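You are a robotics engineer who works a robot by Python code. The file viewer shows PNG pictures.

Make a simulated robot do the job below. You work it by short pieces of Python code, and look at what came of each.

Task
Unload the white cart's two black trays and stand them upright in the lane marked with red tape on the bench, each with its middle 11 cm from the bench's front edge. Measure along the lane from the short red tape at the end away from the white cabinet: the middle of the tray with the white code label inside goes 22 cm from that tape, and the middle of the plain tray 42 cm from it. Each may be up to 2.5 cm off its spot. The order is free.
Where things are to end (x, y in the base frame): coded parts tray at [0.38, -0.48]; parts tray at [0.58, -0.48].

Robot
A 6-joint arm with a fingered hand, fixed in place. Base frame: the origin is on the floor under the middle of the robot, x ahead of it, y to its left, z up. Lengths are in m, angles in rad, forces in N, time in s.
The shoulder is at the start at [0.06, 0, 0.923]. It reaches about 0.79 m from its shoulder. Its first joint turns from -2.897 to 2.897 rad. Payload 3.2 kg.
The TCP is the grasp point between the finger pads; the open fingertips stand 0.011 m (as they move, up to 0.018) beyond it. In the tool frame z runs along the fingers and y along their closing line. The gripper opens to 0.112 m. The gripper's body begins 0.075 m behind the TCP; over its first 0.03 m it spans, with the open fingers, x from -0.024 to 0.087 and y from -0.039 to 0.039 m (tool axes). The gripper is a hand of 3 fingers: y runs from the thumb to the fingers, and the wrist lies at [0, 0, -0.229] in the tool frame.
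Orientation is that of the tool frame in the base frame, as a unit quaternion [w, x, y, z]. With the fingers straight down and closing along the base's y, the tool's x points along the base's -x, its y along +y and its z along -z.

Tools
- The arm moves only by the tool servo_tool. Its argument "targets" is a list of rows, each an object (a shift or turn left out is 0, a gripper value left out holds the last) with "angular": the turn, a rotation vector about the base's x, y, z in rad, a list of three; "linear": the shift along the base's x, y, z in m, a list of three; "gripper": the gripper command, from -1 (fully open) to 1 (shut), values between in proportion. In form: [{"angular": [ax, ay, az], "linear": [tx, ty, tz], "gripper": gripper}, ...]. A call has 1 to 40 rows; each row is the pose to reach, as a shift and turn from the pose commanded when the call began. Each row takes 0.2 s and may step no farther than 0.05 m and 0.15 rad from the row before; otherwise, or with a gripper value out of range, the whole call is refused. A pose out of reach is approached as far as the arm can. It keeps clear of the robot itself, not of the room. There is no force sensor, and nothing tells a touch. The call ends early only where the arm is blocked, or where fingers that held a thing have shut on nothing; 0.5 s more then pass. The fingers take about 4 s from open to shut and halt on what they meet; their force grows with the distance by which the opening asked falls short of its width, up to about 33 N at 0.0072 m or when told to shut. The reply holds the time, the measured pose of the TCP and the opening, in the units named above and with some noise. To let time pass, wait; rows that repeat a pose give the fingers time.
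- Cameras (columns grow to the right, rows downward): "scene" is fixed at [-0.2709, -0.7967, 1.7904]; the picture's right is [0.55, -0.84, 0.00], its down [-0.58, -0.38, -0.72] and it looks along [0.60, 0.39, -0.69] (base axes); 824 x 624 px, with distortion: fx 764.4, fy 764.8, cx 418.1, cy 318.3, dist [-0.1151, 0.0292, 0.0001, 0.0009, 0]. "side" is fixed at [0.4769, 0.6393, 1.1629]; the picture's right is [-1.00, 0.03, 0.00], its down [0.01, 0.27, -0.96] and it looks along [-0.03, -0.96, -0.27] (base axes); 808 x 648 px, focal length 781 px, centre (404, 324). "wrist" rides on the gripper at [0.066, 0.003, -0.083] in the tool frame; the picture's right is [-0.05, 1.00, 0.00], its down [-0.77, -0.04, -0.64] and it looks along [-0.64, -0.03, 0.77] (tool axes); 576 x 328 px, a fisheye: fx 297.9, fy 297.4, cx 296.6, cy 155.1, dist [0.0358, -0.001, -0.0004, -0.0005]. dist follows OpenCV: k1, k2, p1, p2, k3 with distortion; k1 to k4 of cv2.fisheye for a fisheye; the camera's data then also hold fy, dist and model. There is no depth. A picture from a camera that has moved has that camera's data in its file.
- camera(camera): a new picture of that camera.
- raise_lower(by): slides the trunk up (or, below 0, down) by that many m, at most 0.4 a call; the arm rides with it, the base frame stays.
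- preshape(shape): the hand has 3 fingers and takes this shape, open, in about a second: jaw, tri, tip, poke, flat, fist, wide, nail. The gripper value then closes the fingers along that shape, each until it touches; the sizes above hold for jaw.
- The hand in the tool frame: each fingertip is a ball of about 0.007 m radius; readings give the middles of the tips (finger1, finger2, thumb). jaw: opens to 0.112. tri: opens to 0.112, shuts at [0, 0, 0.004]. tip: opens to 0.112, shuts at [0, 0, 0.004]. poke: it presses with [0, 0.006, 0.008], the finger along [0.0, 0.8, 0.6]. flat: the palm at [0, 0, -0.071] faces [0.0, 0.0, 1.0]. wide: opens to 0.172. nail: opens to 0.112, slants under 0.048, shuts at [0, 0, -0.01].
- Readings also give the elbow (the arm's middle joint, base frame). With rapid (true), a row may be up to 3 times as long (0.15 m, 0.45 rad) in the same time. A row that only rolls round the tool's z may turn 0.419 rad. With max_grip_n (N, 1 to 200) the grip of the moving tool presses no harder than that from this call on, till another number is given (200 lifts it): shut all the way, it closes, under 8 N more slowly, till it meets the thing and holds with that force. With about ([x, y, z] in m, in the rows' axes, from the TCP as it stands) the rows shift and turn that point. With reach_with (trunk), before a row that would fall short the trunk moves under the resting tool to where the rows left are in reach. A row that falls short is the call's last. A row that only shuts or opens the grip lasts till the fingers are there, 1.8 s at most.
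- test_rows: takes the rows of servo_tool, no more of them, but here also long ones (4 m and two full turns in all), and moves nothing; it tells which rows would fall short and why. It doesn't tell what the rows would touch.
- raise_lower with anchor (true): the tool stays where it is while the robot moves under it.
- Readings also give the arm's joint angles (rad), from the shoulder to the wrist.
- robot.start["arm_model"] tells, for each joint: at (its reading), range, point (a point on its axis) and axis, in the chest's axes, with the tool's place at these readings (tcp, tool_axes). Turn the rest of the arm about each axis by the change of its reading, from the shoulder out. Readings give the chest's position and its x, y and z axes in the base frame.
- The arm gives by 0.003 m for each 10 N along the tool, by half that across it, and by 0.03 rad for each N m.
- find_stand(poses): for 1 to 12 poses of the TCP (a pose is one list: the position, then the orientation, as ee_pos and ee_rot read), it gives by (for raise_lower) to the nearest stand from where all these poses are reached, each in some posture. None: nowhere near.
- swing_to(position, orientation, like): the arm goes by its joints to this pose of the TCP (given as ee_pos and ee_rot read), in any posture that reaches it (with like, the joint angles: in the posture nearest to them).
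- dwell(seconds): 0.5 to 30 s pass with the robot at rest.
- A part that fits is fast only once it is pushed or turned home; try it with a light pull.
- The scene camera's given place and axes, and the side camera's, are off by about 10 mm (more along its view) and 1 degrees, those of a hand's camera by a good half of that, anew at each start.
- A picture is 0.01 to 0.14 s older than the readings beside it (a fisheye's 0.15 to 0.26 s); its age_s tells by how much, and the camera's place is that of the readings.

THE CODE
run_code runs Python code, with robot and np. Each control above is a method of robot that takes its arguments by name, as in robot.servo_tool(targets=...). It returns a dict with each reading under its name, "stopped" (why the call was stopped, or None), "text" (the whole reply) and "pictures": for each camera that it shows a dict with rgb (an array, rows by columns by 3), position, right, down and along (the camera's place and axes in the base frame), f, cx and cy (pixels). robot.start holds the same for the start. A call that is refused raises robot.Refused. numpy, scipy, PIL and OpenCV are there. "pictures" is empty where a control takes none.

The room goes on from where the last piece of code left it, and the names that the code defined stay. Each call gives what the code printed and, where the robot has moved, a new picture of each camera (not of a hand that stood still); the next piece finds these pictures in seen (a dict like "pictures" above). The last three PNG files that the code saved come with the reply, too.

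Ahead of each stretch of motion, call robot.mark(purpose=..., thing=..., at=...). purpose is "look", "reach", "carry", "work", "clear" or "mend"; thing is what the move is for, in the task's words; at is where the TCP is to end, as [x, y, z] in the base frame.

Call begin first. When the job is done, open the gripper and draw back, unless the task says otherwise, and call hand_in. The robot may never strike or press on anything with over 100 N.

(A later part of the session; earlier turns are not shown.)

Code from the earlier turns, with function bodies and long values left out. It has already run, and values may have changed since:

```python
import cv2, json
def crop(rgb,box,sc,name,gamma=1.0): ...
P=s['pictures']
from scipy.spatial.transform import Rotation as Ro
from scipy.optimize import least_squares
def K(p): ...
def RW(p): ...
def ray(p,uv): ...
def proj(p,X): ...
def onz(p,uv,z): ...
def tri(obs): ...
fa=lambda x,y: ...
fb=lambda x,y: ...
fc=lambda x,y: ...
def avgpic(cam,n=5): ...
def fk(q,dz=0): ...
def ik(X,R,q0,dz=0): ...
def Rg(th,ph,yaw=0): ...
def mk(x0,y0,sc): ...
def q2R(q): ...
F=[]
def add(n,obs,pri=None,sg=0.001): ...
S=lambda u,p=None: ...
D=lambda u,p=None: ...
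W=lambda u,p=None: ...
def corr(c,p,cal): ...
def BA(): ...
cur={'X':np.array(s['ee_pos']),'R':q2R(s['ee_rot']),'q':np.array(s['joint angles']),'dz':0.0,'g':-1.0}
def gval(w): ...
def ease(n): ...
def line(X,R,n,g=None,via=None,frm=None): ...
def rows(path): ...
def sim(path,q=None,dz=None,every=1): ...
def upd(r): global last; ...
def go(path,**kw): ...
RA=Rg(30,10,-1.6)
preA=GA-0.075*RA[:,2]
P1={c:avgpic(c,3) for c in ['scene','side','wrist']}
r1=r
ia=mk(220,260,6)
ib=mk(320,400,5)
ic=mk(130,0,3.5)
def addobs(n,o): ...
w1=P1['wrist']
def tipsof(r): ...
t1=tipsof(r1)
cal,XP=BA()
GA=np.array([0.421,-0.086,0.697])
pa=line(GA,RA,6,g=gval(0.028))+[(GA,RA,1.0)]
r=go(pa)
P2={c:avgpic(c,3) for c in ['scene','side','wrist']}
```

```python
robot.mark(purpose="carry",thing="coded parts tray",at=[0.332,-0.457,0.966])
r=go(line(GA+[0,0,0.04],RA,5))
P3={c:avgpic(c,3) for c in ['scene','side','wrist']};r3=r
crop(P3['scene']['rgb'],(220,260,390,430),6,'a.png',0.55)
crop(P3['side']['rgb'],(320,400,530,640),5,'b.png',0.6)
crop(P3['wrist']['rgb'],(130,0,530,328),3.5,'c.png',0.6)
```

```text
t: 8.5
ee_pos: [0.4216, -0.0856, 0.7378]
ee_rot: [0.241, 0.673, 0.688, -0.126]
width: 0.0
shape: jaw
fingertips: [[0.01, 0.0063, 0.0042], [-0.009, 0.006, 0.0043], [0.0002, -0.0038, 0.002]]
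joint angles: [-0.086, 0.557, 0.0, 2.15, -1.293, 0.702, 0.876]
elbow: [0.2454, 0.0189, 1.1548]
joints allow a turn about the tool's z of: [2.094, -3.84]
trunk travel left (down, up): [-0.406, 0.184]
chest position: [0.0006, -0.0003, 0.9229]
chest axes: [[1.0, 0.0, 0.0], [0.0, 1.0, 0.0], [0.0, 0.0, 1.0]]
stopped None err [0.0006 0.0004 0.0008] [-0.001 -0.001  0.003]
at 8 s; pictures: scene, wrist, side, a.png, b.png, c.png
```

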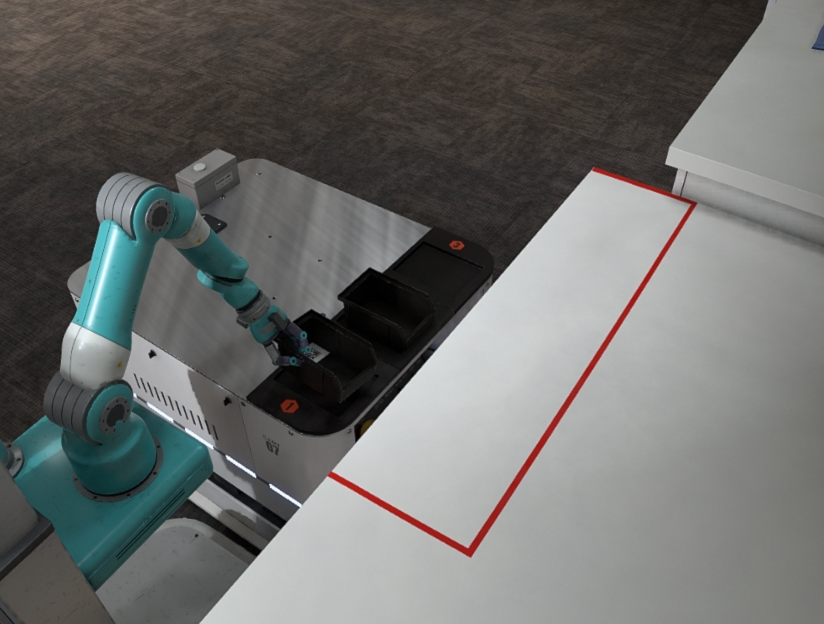

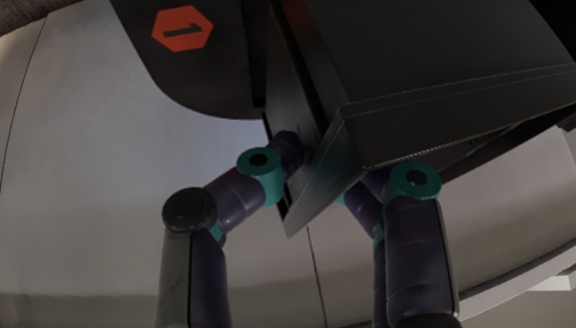

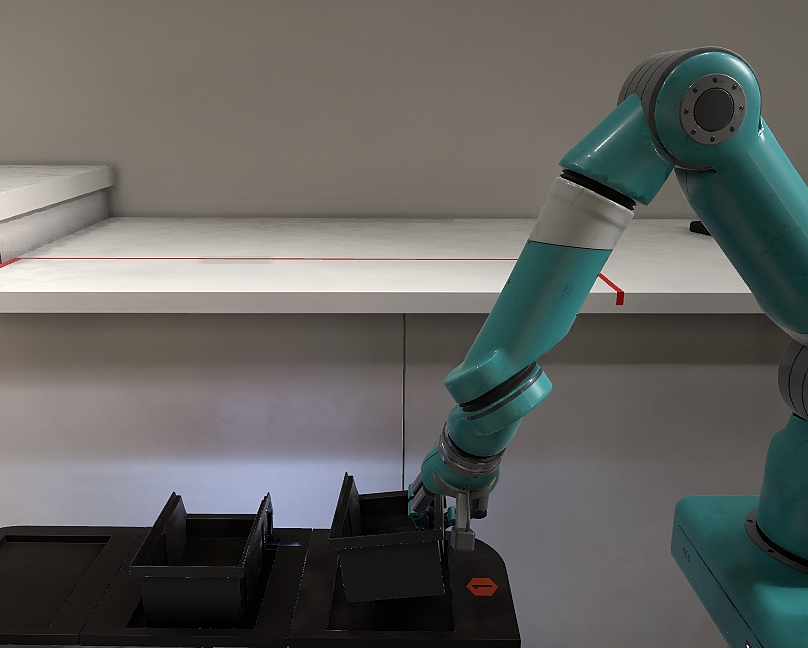

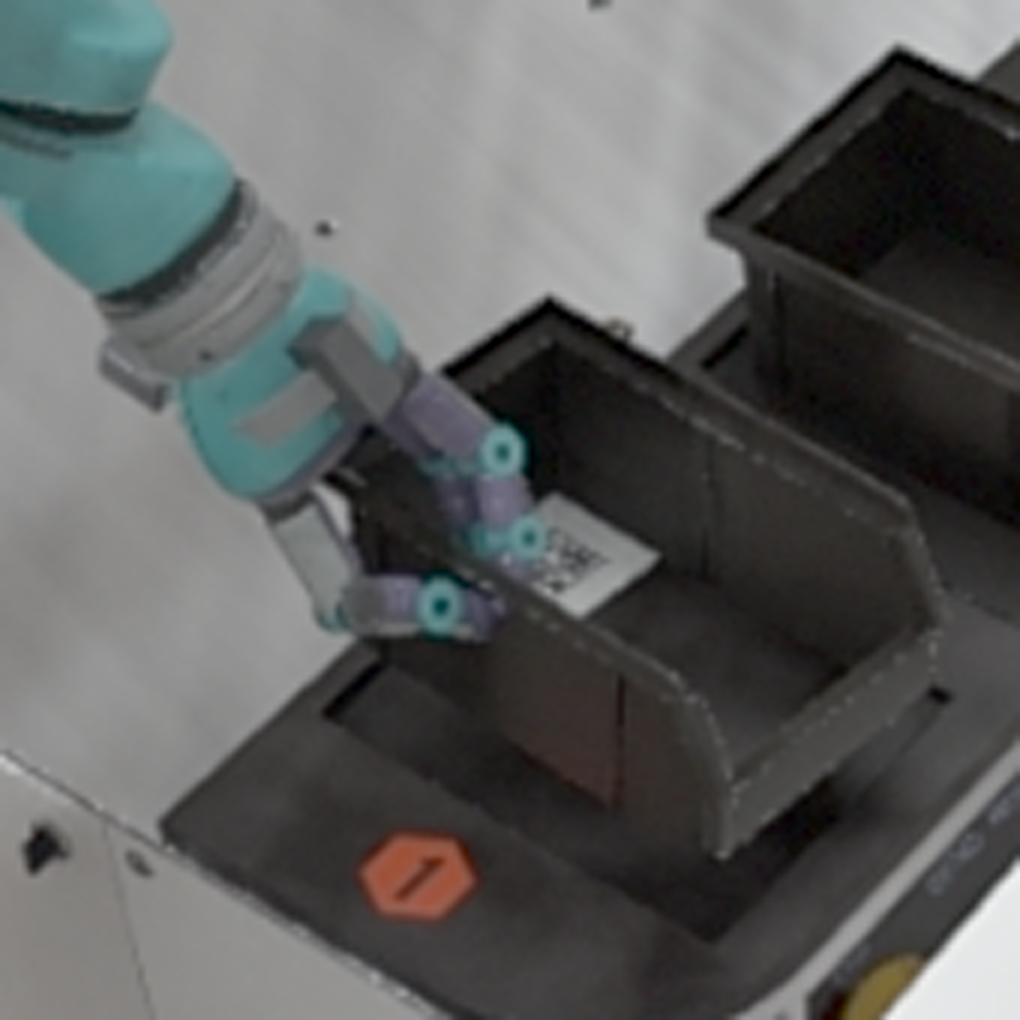

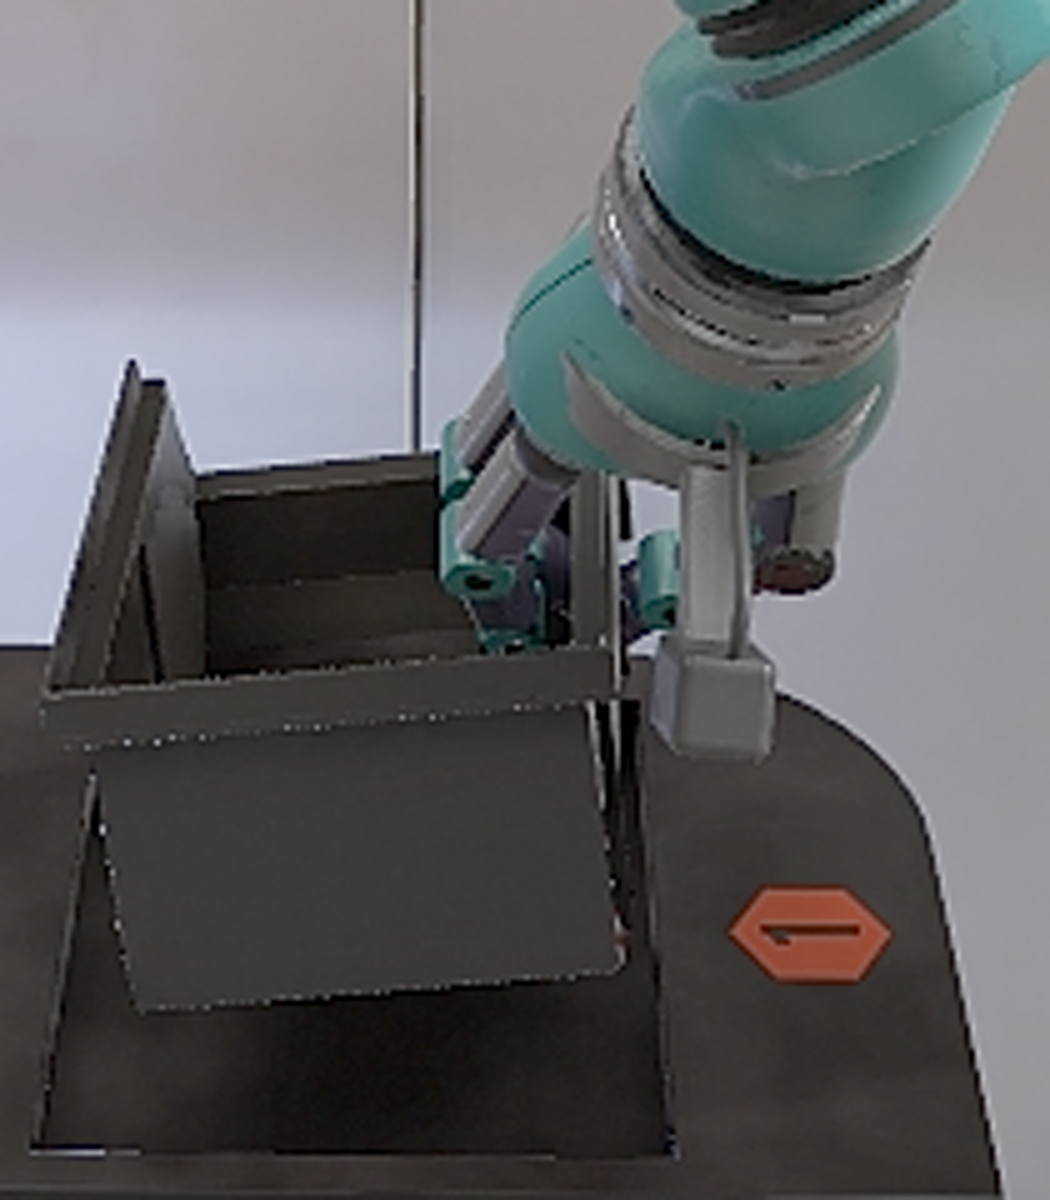

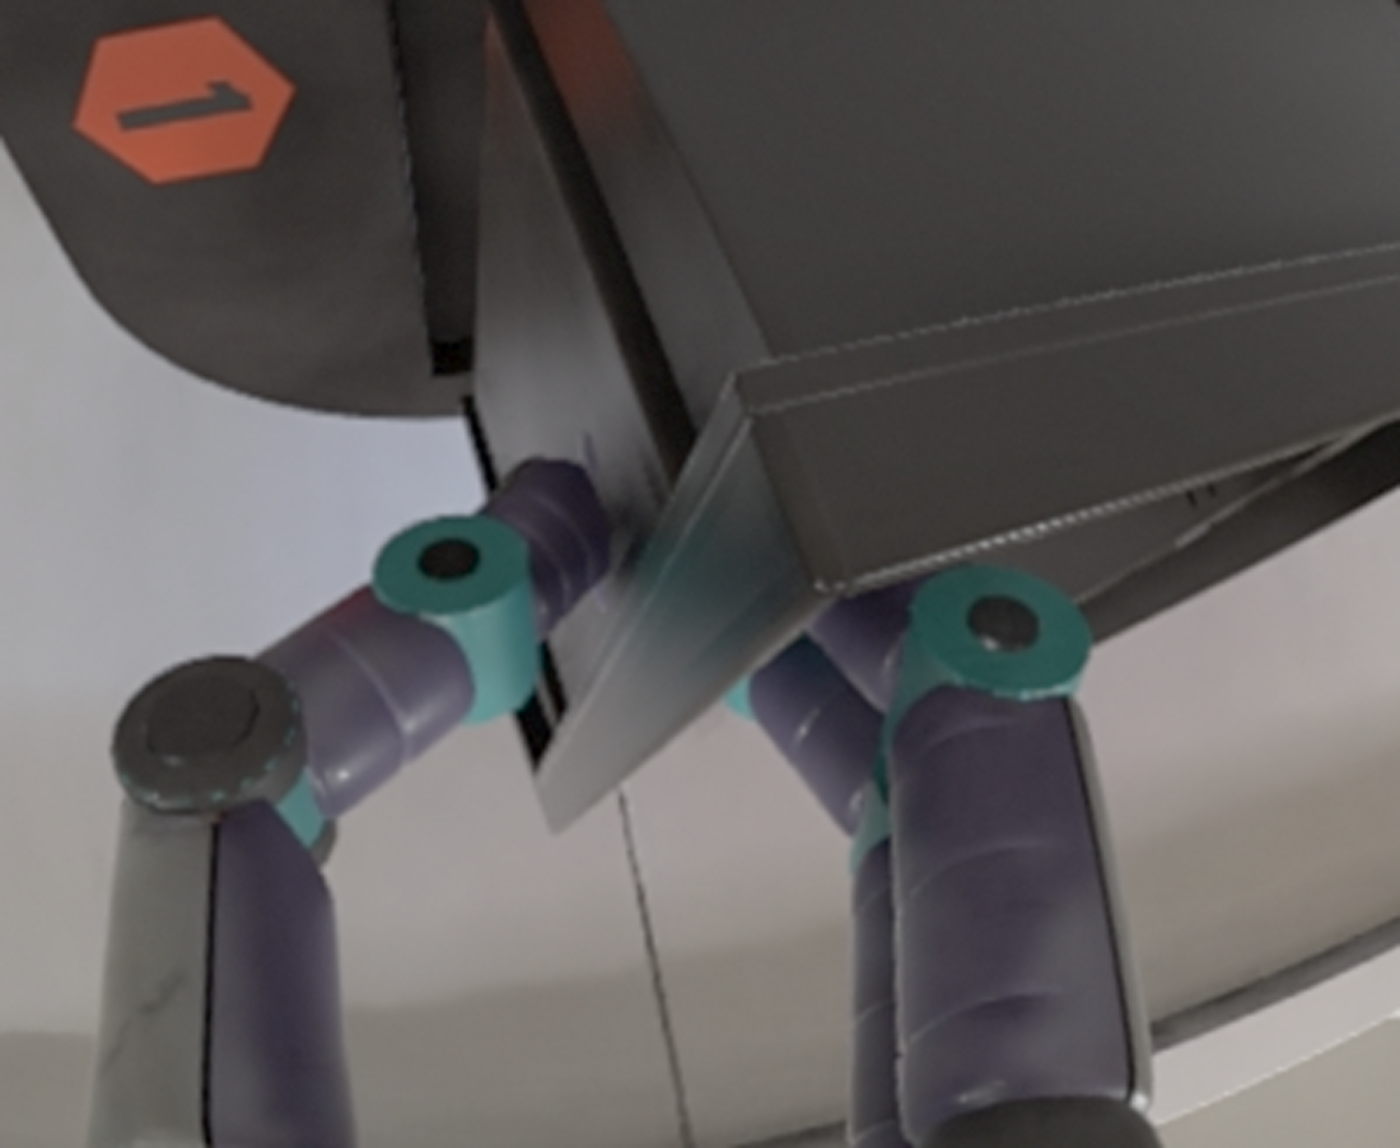

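```python
import time
time.sleep(1.5)
rr=robot.camera(camera='wrist');print(rr['text'])
a=rr['pictures']['wrist']['rgb'].astype(np.float32);b=P3['wrist']['rgb']
g=lambda im:im[90:180,320:390].mean(2).astype(np.float32)
print(cv2.phaseCorrelate(g(a),g(b)))
# tray model from the first pictures (origin: middle of the outline at floor level)
Rz=lambda d:Ro.from_euler('z',d,degrees=True).as_matrix()
M={'bn':(-0.0553,0.0875,0.075),'bf':(0.0553,0.0875,0.075),'ff':(0.0553,-0.063,0.075),'fn':(-0.0553,-0.063,0.075)}
def fitpose(obs,x0,flat=False):
    def f(v):
        R=Ro.from_rotvec(v[3:]).as_matrix()
        r=[(proj(corr(c,p,cal),v[:3]+R@np.array(M[n]))[0]-u)/(6 if c=='wrist' else 0.7) for n,c,p,u in obs]
        if flat: r.append(v[3:5]/0.001)
        return np.concatenate(r)
    r=least_squares(f,np.r_[x0,0,0,0]);print(r.x[:3].round(4),np.degrees(r.x[3:]).round(1),'res',np.abs(r.fun).max().round(1));return r.x[:3],Ro.from_rotvec(r.x[3:]).as_matrix()
def obsof(pre): return [(n[2:],c,p,u) for n,o,_,_ in F if n.startswith(pre) for c,p,u in o]
TA=fitpose(obsof('A_'),[0.47,-0.11,0.646]);TB=fitpose(obsof('B_'),[0.67,-0.11,0.646])
T3=fitpose([('bf','scene',P3['scene'],ia(549,295)),('ff','scene',P3['scene'],ia(903,495)),('fn','scene',P3['scene'],ia(686,680)),('bf','side',P3['side'],ib(46,692)),('bn','side',P3['side'],ib(614,644)),('ff','side',P3['side'],ib(133,360)),('bn','wrist',P3['wrist'],ic(820,592)),('fn','wrist',P3['wrist'],ic(555,832))],[0.47,-0.11,0.68])
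for n,a,b in [('lip near top',ia(733,780),None),('lip far top',ia(940,625),ib(197,474))]:
    if b is not None:
        X,e=tri([(corr('scene',P3['scene'],cal),a),(corr('side',P3['side'],cal),b)]);print(n,(T3[1].T@(X-T3[0])).round(4),e)
```

```text
taken
((0.023153188359444243, 0.016829870518954237), 0.9879487967785494)
[ 0.4698 -0.1108  0.6464] [ 0.3 -0.3 -1.3] res 2.7
[ 0.6695 -0.1172  0.6462] [-0.  -0.1 -1.2] res 1.4
[ 0.4622 -0.1097  0.6821] [ 2.   7.2 -3.2] res 1.5
lip far top [ 0.0484 -0.0833  0.0361] [array([-0.6,  0.7]), array([-1.3, -0.9])]
at 8 s; pictures: none, as the robot has not moved
```

```python
def toolfor(T,r,Xt,Rt=np.eye(3)):
    X=np.array(r['ee_pos']);R=q2R(r['ee_rot']);D_=Rt@T[1].T
    return np.array(Xt)+D_@(X-T[0]),D_@R
Xo,Ro_=toolfor(T3,r3,[0.38,-0.48,0.915+0.022])
print(Xo,Ro_.round(3))
pa=line(Xo,Ro_,30,via=[(0.418,-0.095,0.84),(0.405,-0.15,0.97),(0.382,-0.25,1.02),(0.345,-0.41,1.012)])
q=sim(pa,every=3)
t=robot.test_rows(targets=rows(pa))['text'];print(t)
if t.startswith('every row'):
    r=go(pa)
    P4={c:avgpic(c,3) for c in ['scene','side','wrist']};r4=r
    crop(P4['scene']['rgb'],(370,300,570,490),5,'a.png',0.55)
    crop(P4['side']['rgb'],(380,160,540,320),6,'b.png',0.6)
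    crop(P4['wrist']['rgb'],(130,0,530,328),3.5,'c.png',0.6)
```

```text
[ 0.33141584 -0.45659262  0.98626631] [[ 0.039  0.955  0.296]
 [ 0.849  0.125 -0.513]
 [-0.527  0.271 -0.806]]
0 [ 0.421 -0.086  0.745] [-0.09  0.54  0.    2.15 -1.27  0.71  0.85] 0.0 elb [0.24 0.02 1.16] wr [0.38 0.03 0.94]
3 [ 0.42  -0.088  0.781] [-0.08  0.43  0.    2.15 -1.18  0.77  0.68] 0.0 elb [0.21 0.01 1.18] wr [0.38 0.03 0.98]
6 [ 0.418 -0.094  0.832] [-0.07  0.29  0.    2.12 -1.07  0.88  0.44] 0.0 elb [0.18 0.01 1.2 ] wr [0.38 0.02 1.03]
9 [ 0.414 -0.11   0.899] [-0.02  0.14  0.    2.03 -0.99  1.03  0.15] 0.0 elb [0.13 0.   1.21] wr [0.37 0.   1.09]
12 [ 0.406 -0.145  0.965] [ 0.1   0.03  0.    1.91 -0.93  1.16 -0.16] 0.0 elb [ 0.1  -0.    1.22] wr [ 0.36 -0.03  1.16]
15 [ 0.392 -0.208  1.01 ] [ 0.32 -0.01  0.    1.79 -0.83  1.17 -0.47] 0.0 elb [ 0.09 -0.01  1.22] wr [ 0.34 -0.09  1.2 ]
18 [ 0.375 -0.282  1.02 ] [ 0.57  0.03  0.    1.71 -0.66  1.06 -0.73] 0.0 elb [ 0.1  -0.02  1.22] wr [ 0.32 -0.17  1.21]
21 [ 0.359 -0.351  1.017] [ 0.78  0.13  0.    1.61 -0.5   0.97 -0.97] 0.0 elb [ 0.11 -0.05  1.21] wr [ 0.3  -0.23  1.2 ]
24 [ 0.346 -0.406  1.012] [ 0.92  0.23  0.    1.49 -0.37  0.94 -1.15] 0.0 elb [ 0.12 -0.08  1.2 ] wr [ 0.28 -0.29  1.2 ]
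27 [ 0.336 -0.442  0.997] [ 1.    0.31  0.    1.44 -0.28  0.89 -1.26] 0.0 elb [ 0.13 -0.1   1.19] wr [ 0.27 -0.32  1.18]
29 [ 0.331 -0.457  0.986] [ 1.03  0.35  0.    1.42 -0.24  0.86 -1.29] 0.0 elb [ 0.13 -0.11  1.19] wr [ 0.26 -0.34  1.17]
every row is in reach
fingertips at the last pose, as now bent (base frame): [[0.34, -0.45, 0.98], [0.339, -0.467, 0.991], [0.329, -0.459, 0.985]]
t: 14.9
ee_pos: [0.3336, -0.4568, 0.9874]
ee_rot: [0.301, 0.655, 0.687, -0.088]
width: 0.0
shape: jaw
fingertips: [[0.01, 0.0063, 0.0042], [-0.009, 0.006, 0.0043], [0.0002, -0.0038, 0.002]]
joint angles: [1.028, 0.349, 0.0, 1.419, -0.239, 0.855, -1.292]
elbow: [0.1287, -0.1125, 1.1891]
joints allow a turn about the tool's z of: [4.189, -1.745]
trunk travel left (down, up): [-0.406, 0.184]
chest position: [0.0007, -0.0003, 0.9229]
chest axes: [[1.0, 0.0, -0.0001], [0.0, 1.0, 0.0], [0.0001, 0.0, 1.0]]
stopped None err [ 0.0022 -0.0002  0.0011] [-0.003 -0.003  0.   ]
at 15 s; pictures: scene, wrist, side, a.png, b.png, c.png
```

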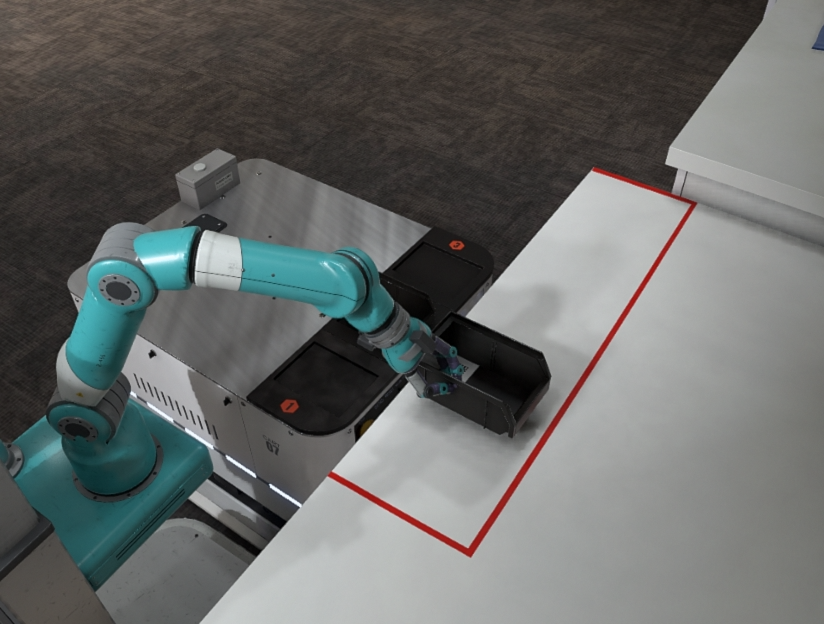

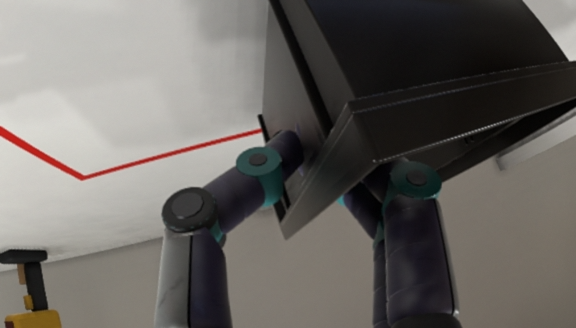

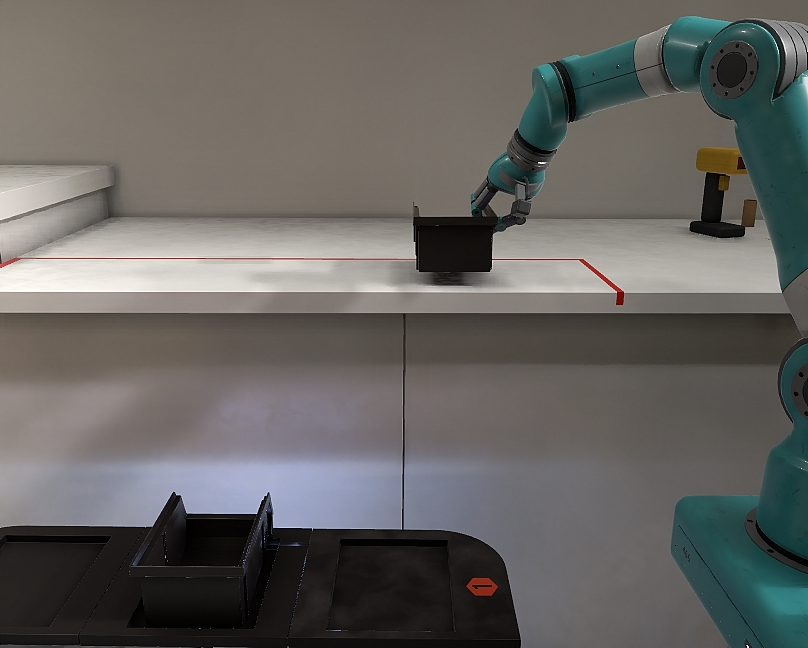

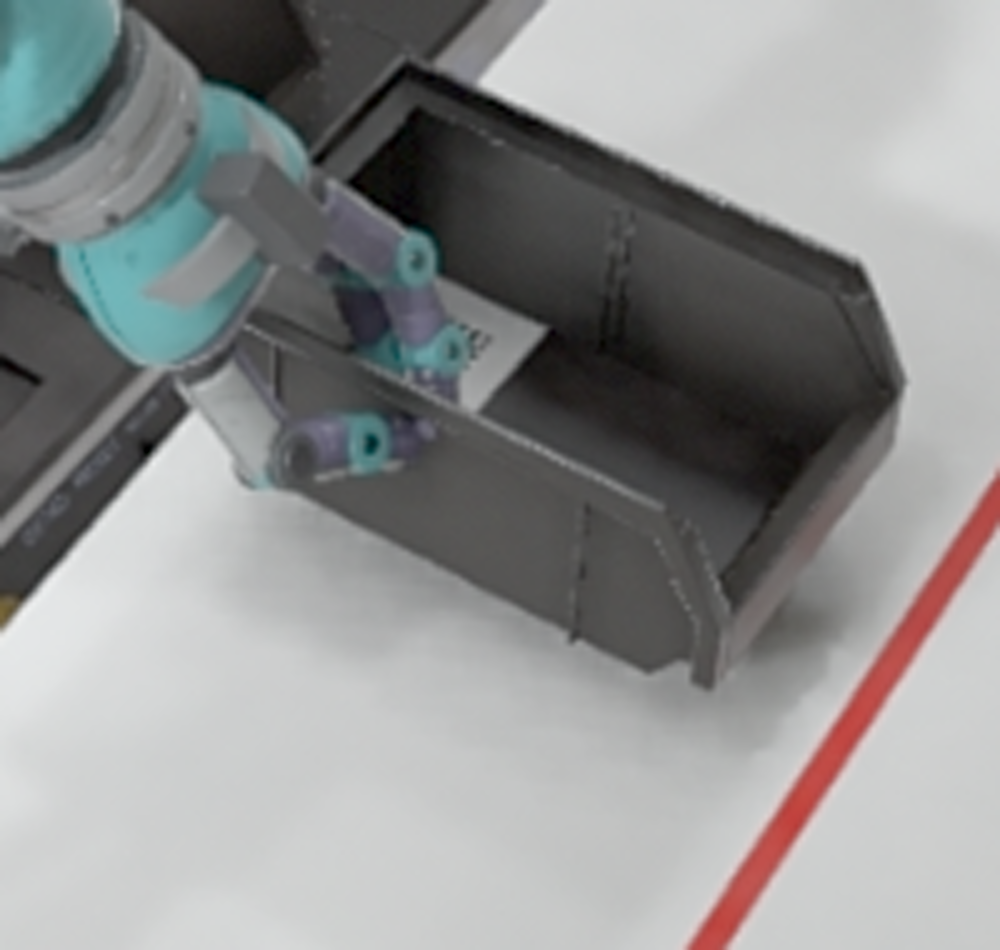

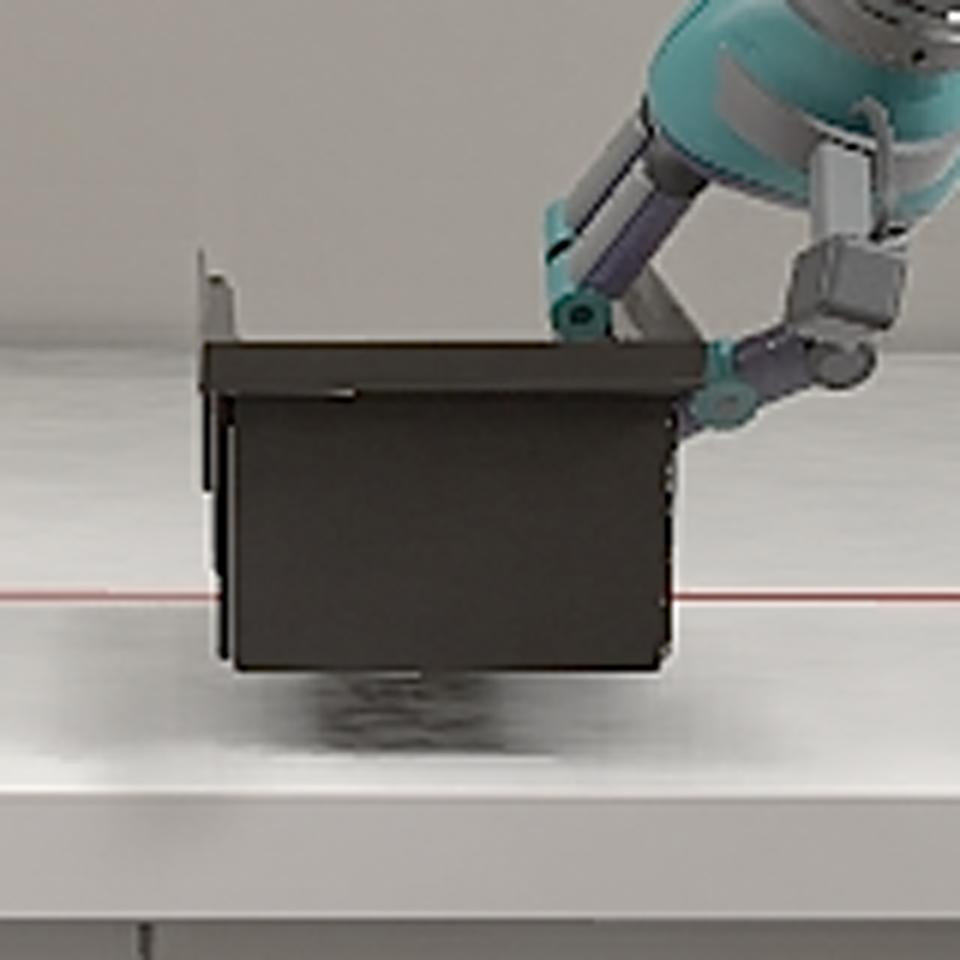

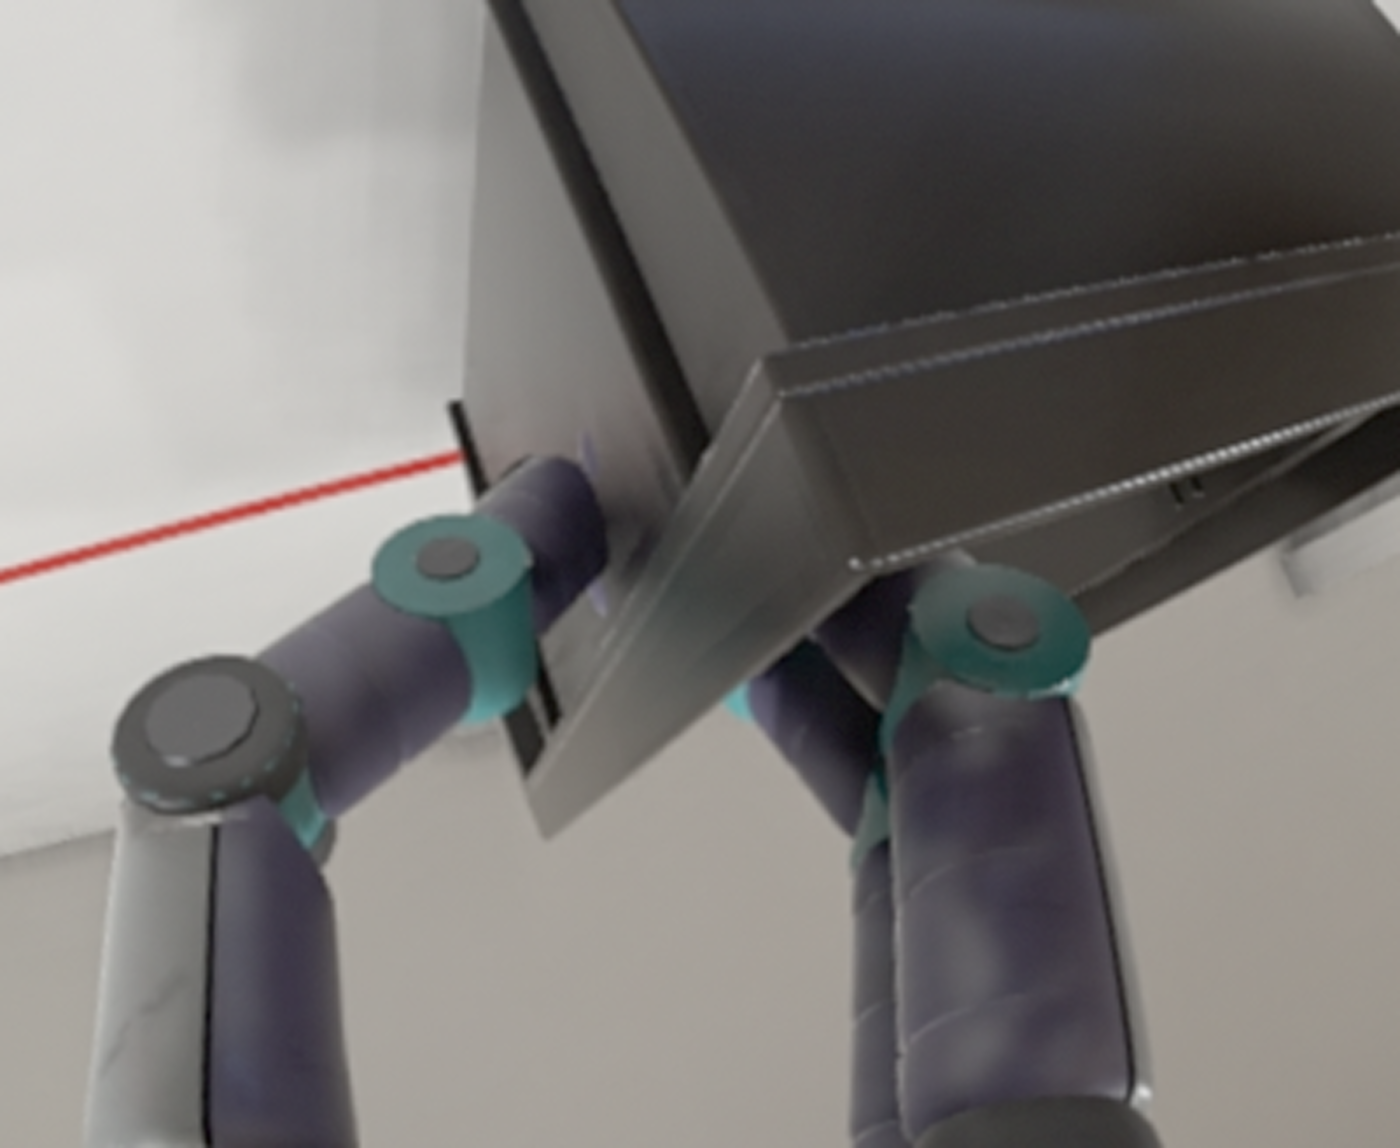

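```python
ja=mk(370,300,5);jb=mk(380,160,6)
addobs('tape_corner',W((83,177.5),P4['wrist']))
import io,contextlib
with contextlib.redirect_stdout(io.StringIO()): cal,XP=BA()
for k in ['tape_front','tape_corner','tape_corner2','A_bn','B_bn','B_fn']: print(k,XP[k].round(4))
T4=fitpose([('bf','scene',P4['scene'],ja(409,60)),('ff','scene',P4['scene'],ja(862,261)),('fn','scene',P4['scene'],ja(664,507)),('bf','side',P4['side'],jb(201,341)),('bn','side',P4['side'],jb(707,343)),('ff','side',P4['side'],jb(201,249)),('bn','wrist',P4['wrist'],ic(857,567)),('fn','wrist',P4['wrist'],ic(548,840))],[0.38,-0.48,0.94])
sc=corr('scene',P4['scene'],cal);sd=corr('side',P4['side'],cal)
def onplane(p,uv,T,ax,val):
    o,d=ray(p,uv);o=T[1].T@(o-T[0]);d=T[1].T@d;return o+d*(val-o[ax])/d[ax]
print('front lip near',onplane(sc,ja(714,688),T4,0,-0.049).round(4),'floor front',onplane(sc,ja(648,674),T4,0,-0.048).round(4),'rib foot',onplane(sc,ja(572,645),T4,0,-0.05).round(4),'lip far',onplane(sc,ja(906,382),T4,0,0.05).round(4))
print('bottom back',onplane(sd,jb(238,672),T4,1,0.07).round(4),onplane(sd,jb(660,674),T4,1,0.07).round(4))
o,d=ray(sd,jb(450,795));print('edge',o+d*(-0.371-o[1])/d[1])
```

```text
tape_front [ 0.16   -0.3715  0.915 ]
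tape_corner [ 0.1605 -0.5914  0.916 ]
tape_corner2 [ 1.0548 -0.593   0.9156]
A_bn [ 0.4164 -0.0205  0.7218]
B_bn [ 0.6155 -0.0274  0.7216]
B_fn [ 0.6128 -0.1813  0.721 ]
[ 0.3784 -0.481   0.9385] [-0.9  1.1 -2. ] res 1.7
front lip near [-0.049  -0.0808  0.0056] floor front [-0.048  -0.0602 -0.0039] rib foot [-0.05   -0.0369 -0.0054] lip far [ 0.05   -0.0836  0.0422]
bottom back [ 0.0489  0.07   -0.0033] [-0.0482  0.07   -0.0047]
edge [ 0.383751   -0.371       0.91419125]
at 15 s; pictures: none, as the robot has not moved
```

```python
Xp,Rp=toolfor(T4,r4,[0.38,-0.481,0.9185])
Xp=Xp-(np.array(r4['ee_pos'])-cur['X']);Rp=cur['R']@q2R(r4['ee_rot']).T@Rp
print(Xp)
robot.mark(purpose="carry",thing="coded parts tray",at=Xp.tolist())
r=go(line(Xp,Rp,5))
P5={c:avgpic(c,3) for c in ['scene','side','wrist']};r5=r
crop(P5['scene']['rgb'],(370,300,570,490),5,'a.png',0.55)
crop(P5['side']['rgb'],(380,160,540,320),6,'b.png',0.6)
crop(P5['wrist']['rgb'],(130,0,530,328),3.5,'c.png',0.6)
```

```text
[ 0.33133686 -0.458975    0.96577768]
t: 16.3
ee_pos: [0.3314, -0.4581, 0.9678]
ee_rot: [0.302, 0.648, 0.696, -0.069]
width: 0.0
shape: jaw
fingertips: [[0.0103, 0.0046, 0.0041], [-0.009, 0.006, 0.0043], [0.0002, -0.0038, 0.002]]
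joint angles: [1.056, 0.37, 0.0, 1.461, -0.134, 0.798, -1.375]
elbow: [0.1256, -0.1222, 1.1843]
joints allow a turn about the tool's z of: [4.363, -1.571]
trunk travel left (down, up): [-0.406, 0.184]
chest position: [0.0005, -0.0004, 0.923]
chest axes: [[1.0, 0.0, 0.0001], [0.0, 1.0, 0.0001], [-0.0001, -0.0001, 1.0]]
stopped None err [0.0001 0.0009 0.002 ] [ 0.003 -0.004 -0.001]
at 16 s; pictures: scene, wrist, side, a.png, b.png, c.png
```

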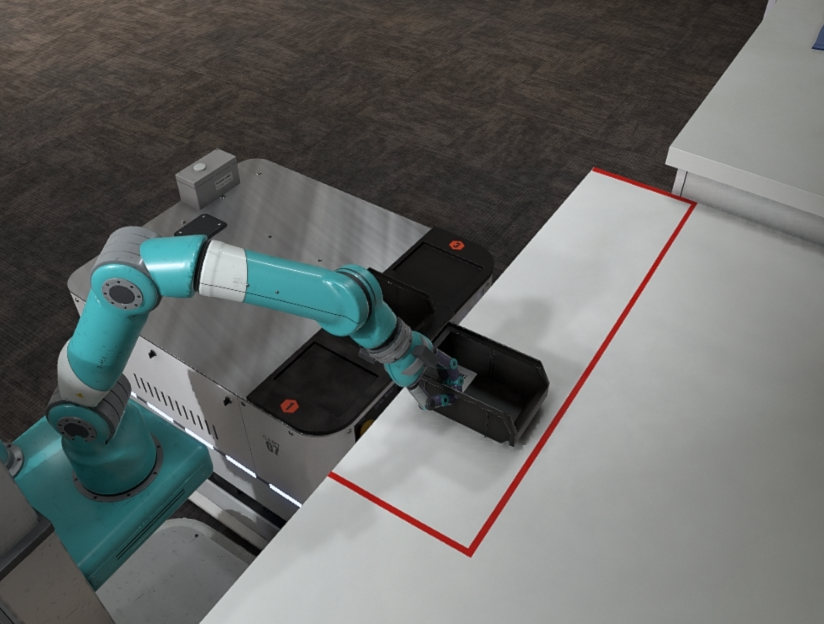

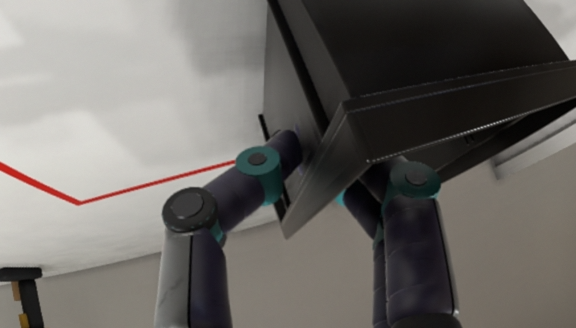

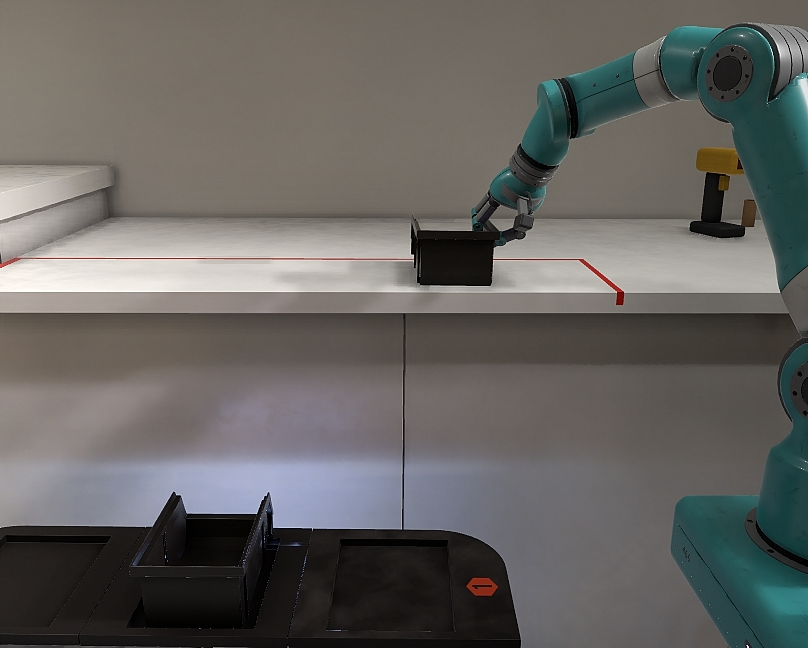

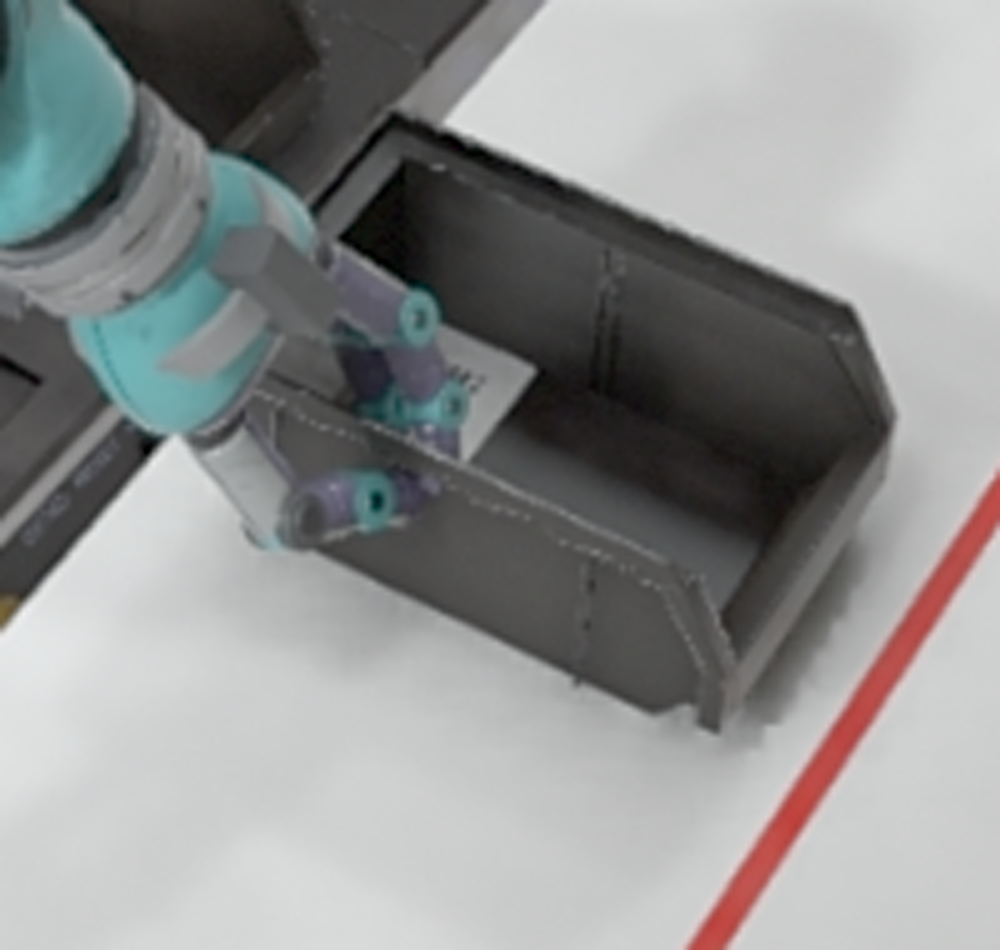

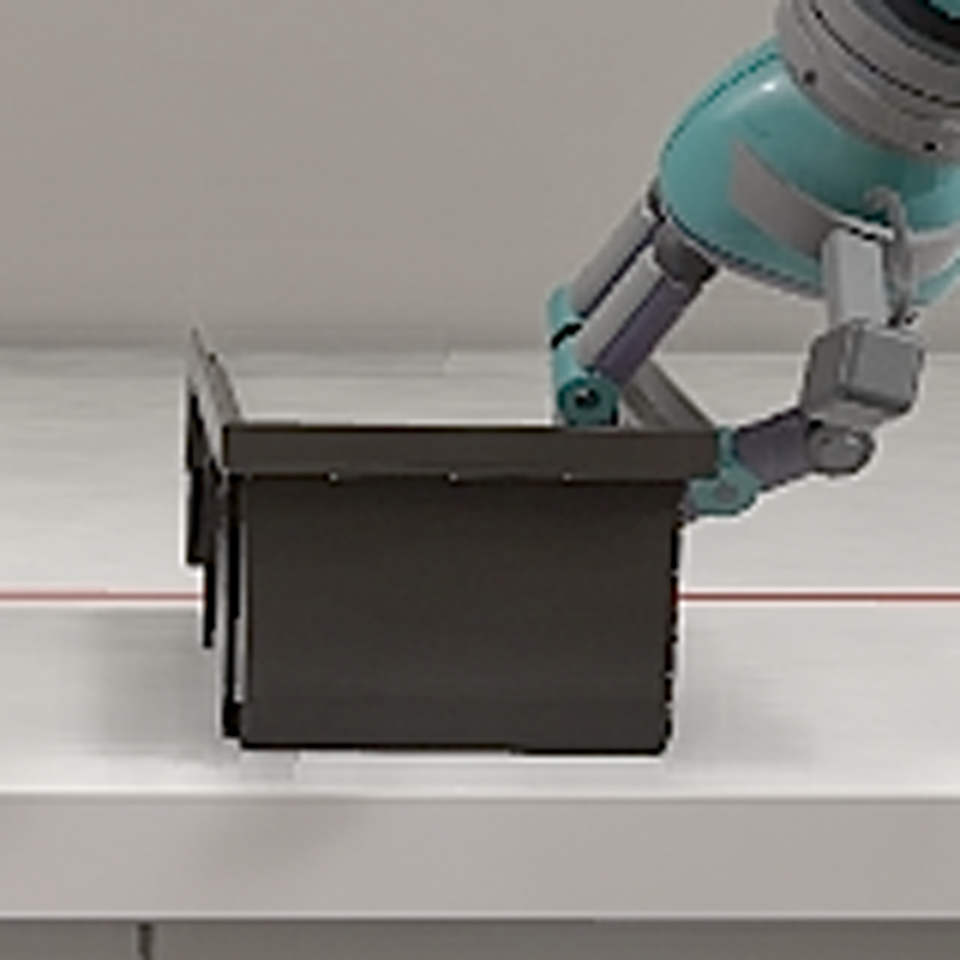

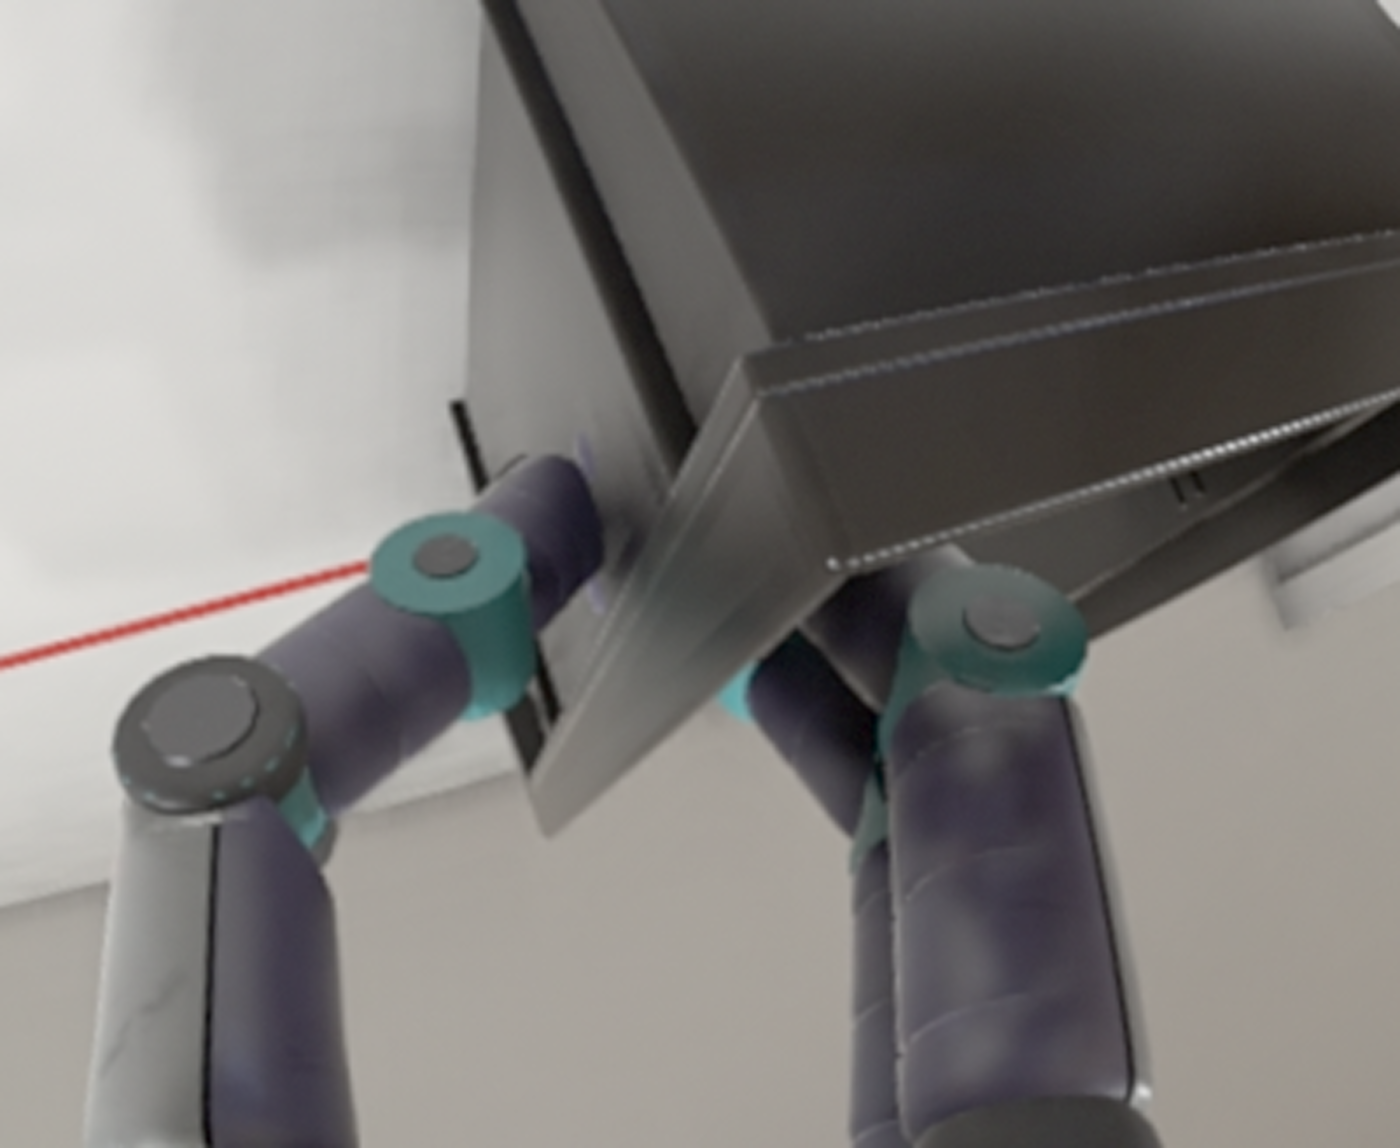

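```python
Xc=cur['X']+[-0.004,0.018,0.065]
RB=Rg(30,10,-1.4);GB=np.array([0.620,-0.0925,0.697]);preB=GB-0.075*RB[:,2]
g4=gval(0.04)
p1=[(cur['X'],cur['R'],g4)]+[(x,R,g4) for x,R,_ in line(Xc,cur['R'],4)]
via=[(0.35,-0.37,1.04),(0.45,-0.24,0.99),(0.57,-0.09,0.86)]
p2=[(x,R,g4) for x,R,_ in line(preB,RB,22,via=via,frm=(Xc,cur['R']))]
sim(p1+p2,every=3)
t=robot.test_rows(targets=rows(p1+p2))['text'];print(t)
if t.startswith('every row'):
    robot.mark(purpose="clear",thing="coded parts tray",at=Xc.tolist())
    r=go(p1)
    P6={c:avgpic(c,2) for c in ['scene','side']}
    d=lambda a,b:cv2.phaseCorrelate(a['rgb'][345:450,490:560].mean(2).astype(np.float32),b['rgb'][345:450,490:560].mean(2).astype(np.float32))
    sh=d(P5['scene'],P6['scene']);print('tray shift px',sh)
    if r['stopped'] is None and np.hypot(*sh[0])<3:
        robot.mark(purpose="reach",thing="plain parts tray",at=GB.tolist())
        r=go(p2)
        P7={c:avgpic(c,3) for c in ['scene','side','wrist']};r7=r
        crop(P7['scene']['rgb'],(370,300,570,490),5,'a.png',0.55)
        crop(P7['side']['rgb'],(120,400,360,640),5,'b.png',0.6)
        crop(P7['wrist']['rgb'],(130,0,530,328),3.5,'c.png',0.6)
```

```text
0 [ 0.331 -0.459  0.966] [ 1.06  0.37  0.    1.47 -0.13  0.79 -1.37] 0.0 elb [ 0.13 -0.12  1.19] wr [ 0.26 -0.35  1.15]
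3 [ 0.328 -0.444  1.019] [ 1.04  0.3   0.    1.36 -0.21  0.99 -1.4 ] 0.0 elb [ 0.12 -0.1   1.2 ] wr [ 0.25 -0.33  1.2 ]
6 [ 0.334 -0.415  1.036] [ 0.99  0.23  0.    1.4  -0.28  1.03 -1.33] 0.0 elb [ 0.12 -0.08  1.2 ] wr [ 0.26 -0.3   1.22]
9 [ 0.358 -0.354  1.039] [ 0.81  0.12  0.    1.53 -0.43  1.04 -1.1 ] 0.0 elb [ 0.11 -0.05  1.21] wr [ 0.29 -0.24  1.23]
12 [ 0.414 -0.282  1.013] [ 0.53  0.13  0.    1.6  -0.66  1.06 -0.71] 0.0 elb [ 0.12 -0.04  1.21] wr [ 0.35 -0.17  1.2 ]
15 [ 0.477 -0.205  0.97 ] [ 0.25  0.27  0.    1.58 -0.84  1.12 -0.36] 0.0 elb [ 0.17 -0.03  1.2 ] wr [ 0.42 -0.09  1.16]
18 [ 0.535 -0.13   0.91 ] [ 0.04  0.5   0.    1.45 -0.94  1.2  -0.12] 0.0 elb [ 0.23 -0.01  1.17] wr [ 0.49 -0.02  1.1 ]
21 [ 0.577 -0.083  0.847] [-0.06  0.74  0.    1.27 -0.97  1.23 -0.01] 0.0 elb [0.28 0.01 1.12] wr [0.53 0.03 1.04]
24 [ 0.6   -0.061  0.787] [-0.1   0.93  0.    1.13 -0.97  1.23  0.05] 0.0 elb [0.32 0.03 1.07] wr [0.56 0.05 0.98]
26 [ 0.608 -0.055  0.761] [-0.11  1.01  0.    1.06 -0.97  1.23  0.07] 0.0 elb [0.33 0.03 1.05] wr [0.57 0.06 0.96]
every row is in reach
fingertips at the last pose, as now bent (base frame): [[0.615, -0.049, 0.754], [0.615, -0.066, 0.764], [0.605, -0.057, 0.76]]
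t: 18.7
ee_pos: [0.3289, -0.4425, 1.0302]
ee_rot: [0.301, 0.649, 0.695, -0.069]
width: 0.0397
shape: jaw
fingertips: [[0.01, 0.0261, 0.0041], [-0.01, 0.0258, 0.0039], [-0.0001, -0.0277, 0.0039]]
joint angles: [1.04, 0.3, 0.0, 1.321, -0.232, 1.042, -1.407]
elbow: [0.121, -0.105, 1.1969]
joints allow a turn about the tool's z of: [4.363, -1.571]
trunk travel left (down, up): [-0.406, 0.184]
chest position: [0.0006, -0.0003, 0.9229]
chest axes: [[1.0, 0.0, 0.0], [0.0, 1.0, 0.0], [0.0, 0.0, 1.0]]
stopped None err [ 0.0016 -0.0015 -0.0006] [ 0.005 -0.003 -0.003]
tray shift px ((-0.1559551061564335, 0.0672828396955083), 0.9747158006876094)
t: 23.5
ee_pos: [0.6093, -0.0547, 0.7624]
ee_rot: [0.24, 0.673, 0.688, -0.127]
width: 0.0397
shape: jaw
fingertips: [[0.01, 0.0261, 0.0041], [-0.01, 0.0258, 0.0039], [-0.0001, -0.0277, 0.0039]]
joint angles: [-0.113, 1.014, 0.0, 1.047, -0.972, 1.239, 0.061]
elbow: [0.3246, 0.0319, 1.0484]
joints allow a turn about the tool's z of: [2.967, -2.967]
trunk travel left (down, up): [-0.406, 0.184]
chest position: [0.0006, -0.0002, 0.9229]
chest axes: [[1.0, 0.0, 0.0], [0.0, 1.0, -0.0001], [0.0, 0.0001, 1.0]]
stopped None err [0.0014 0.0006 0.0014] [-0.001  0.002 -0.001]
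at 24 s; pictures: scene, wrist, side, a.png, b.png, c.png
```

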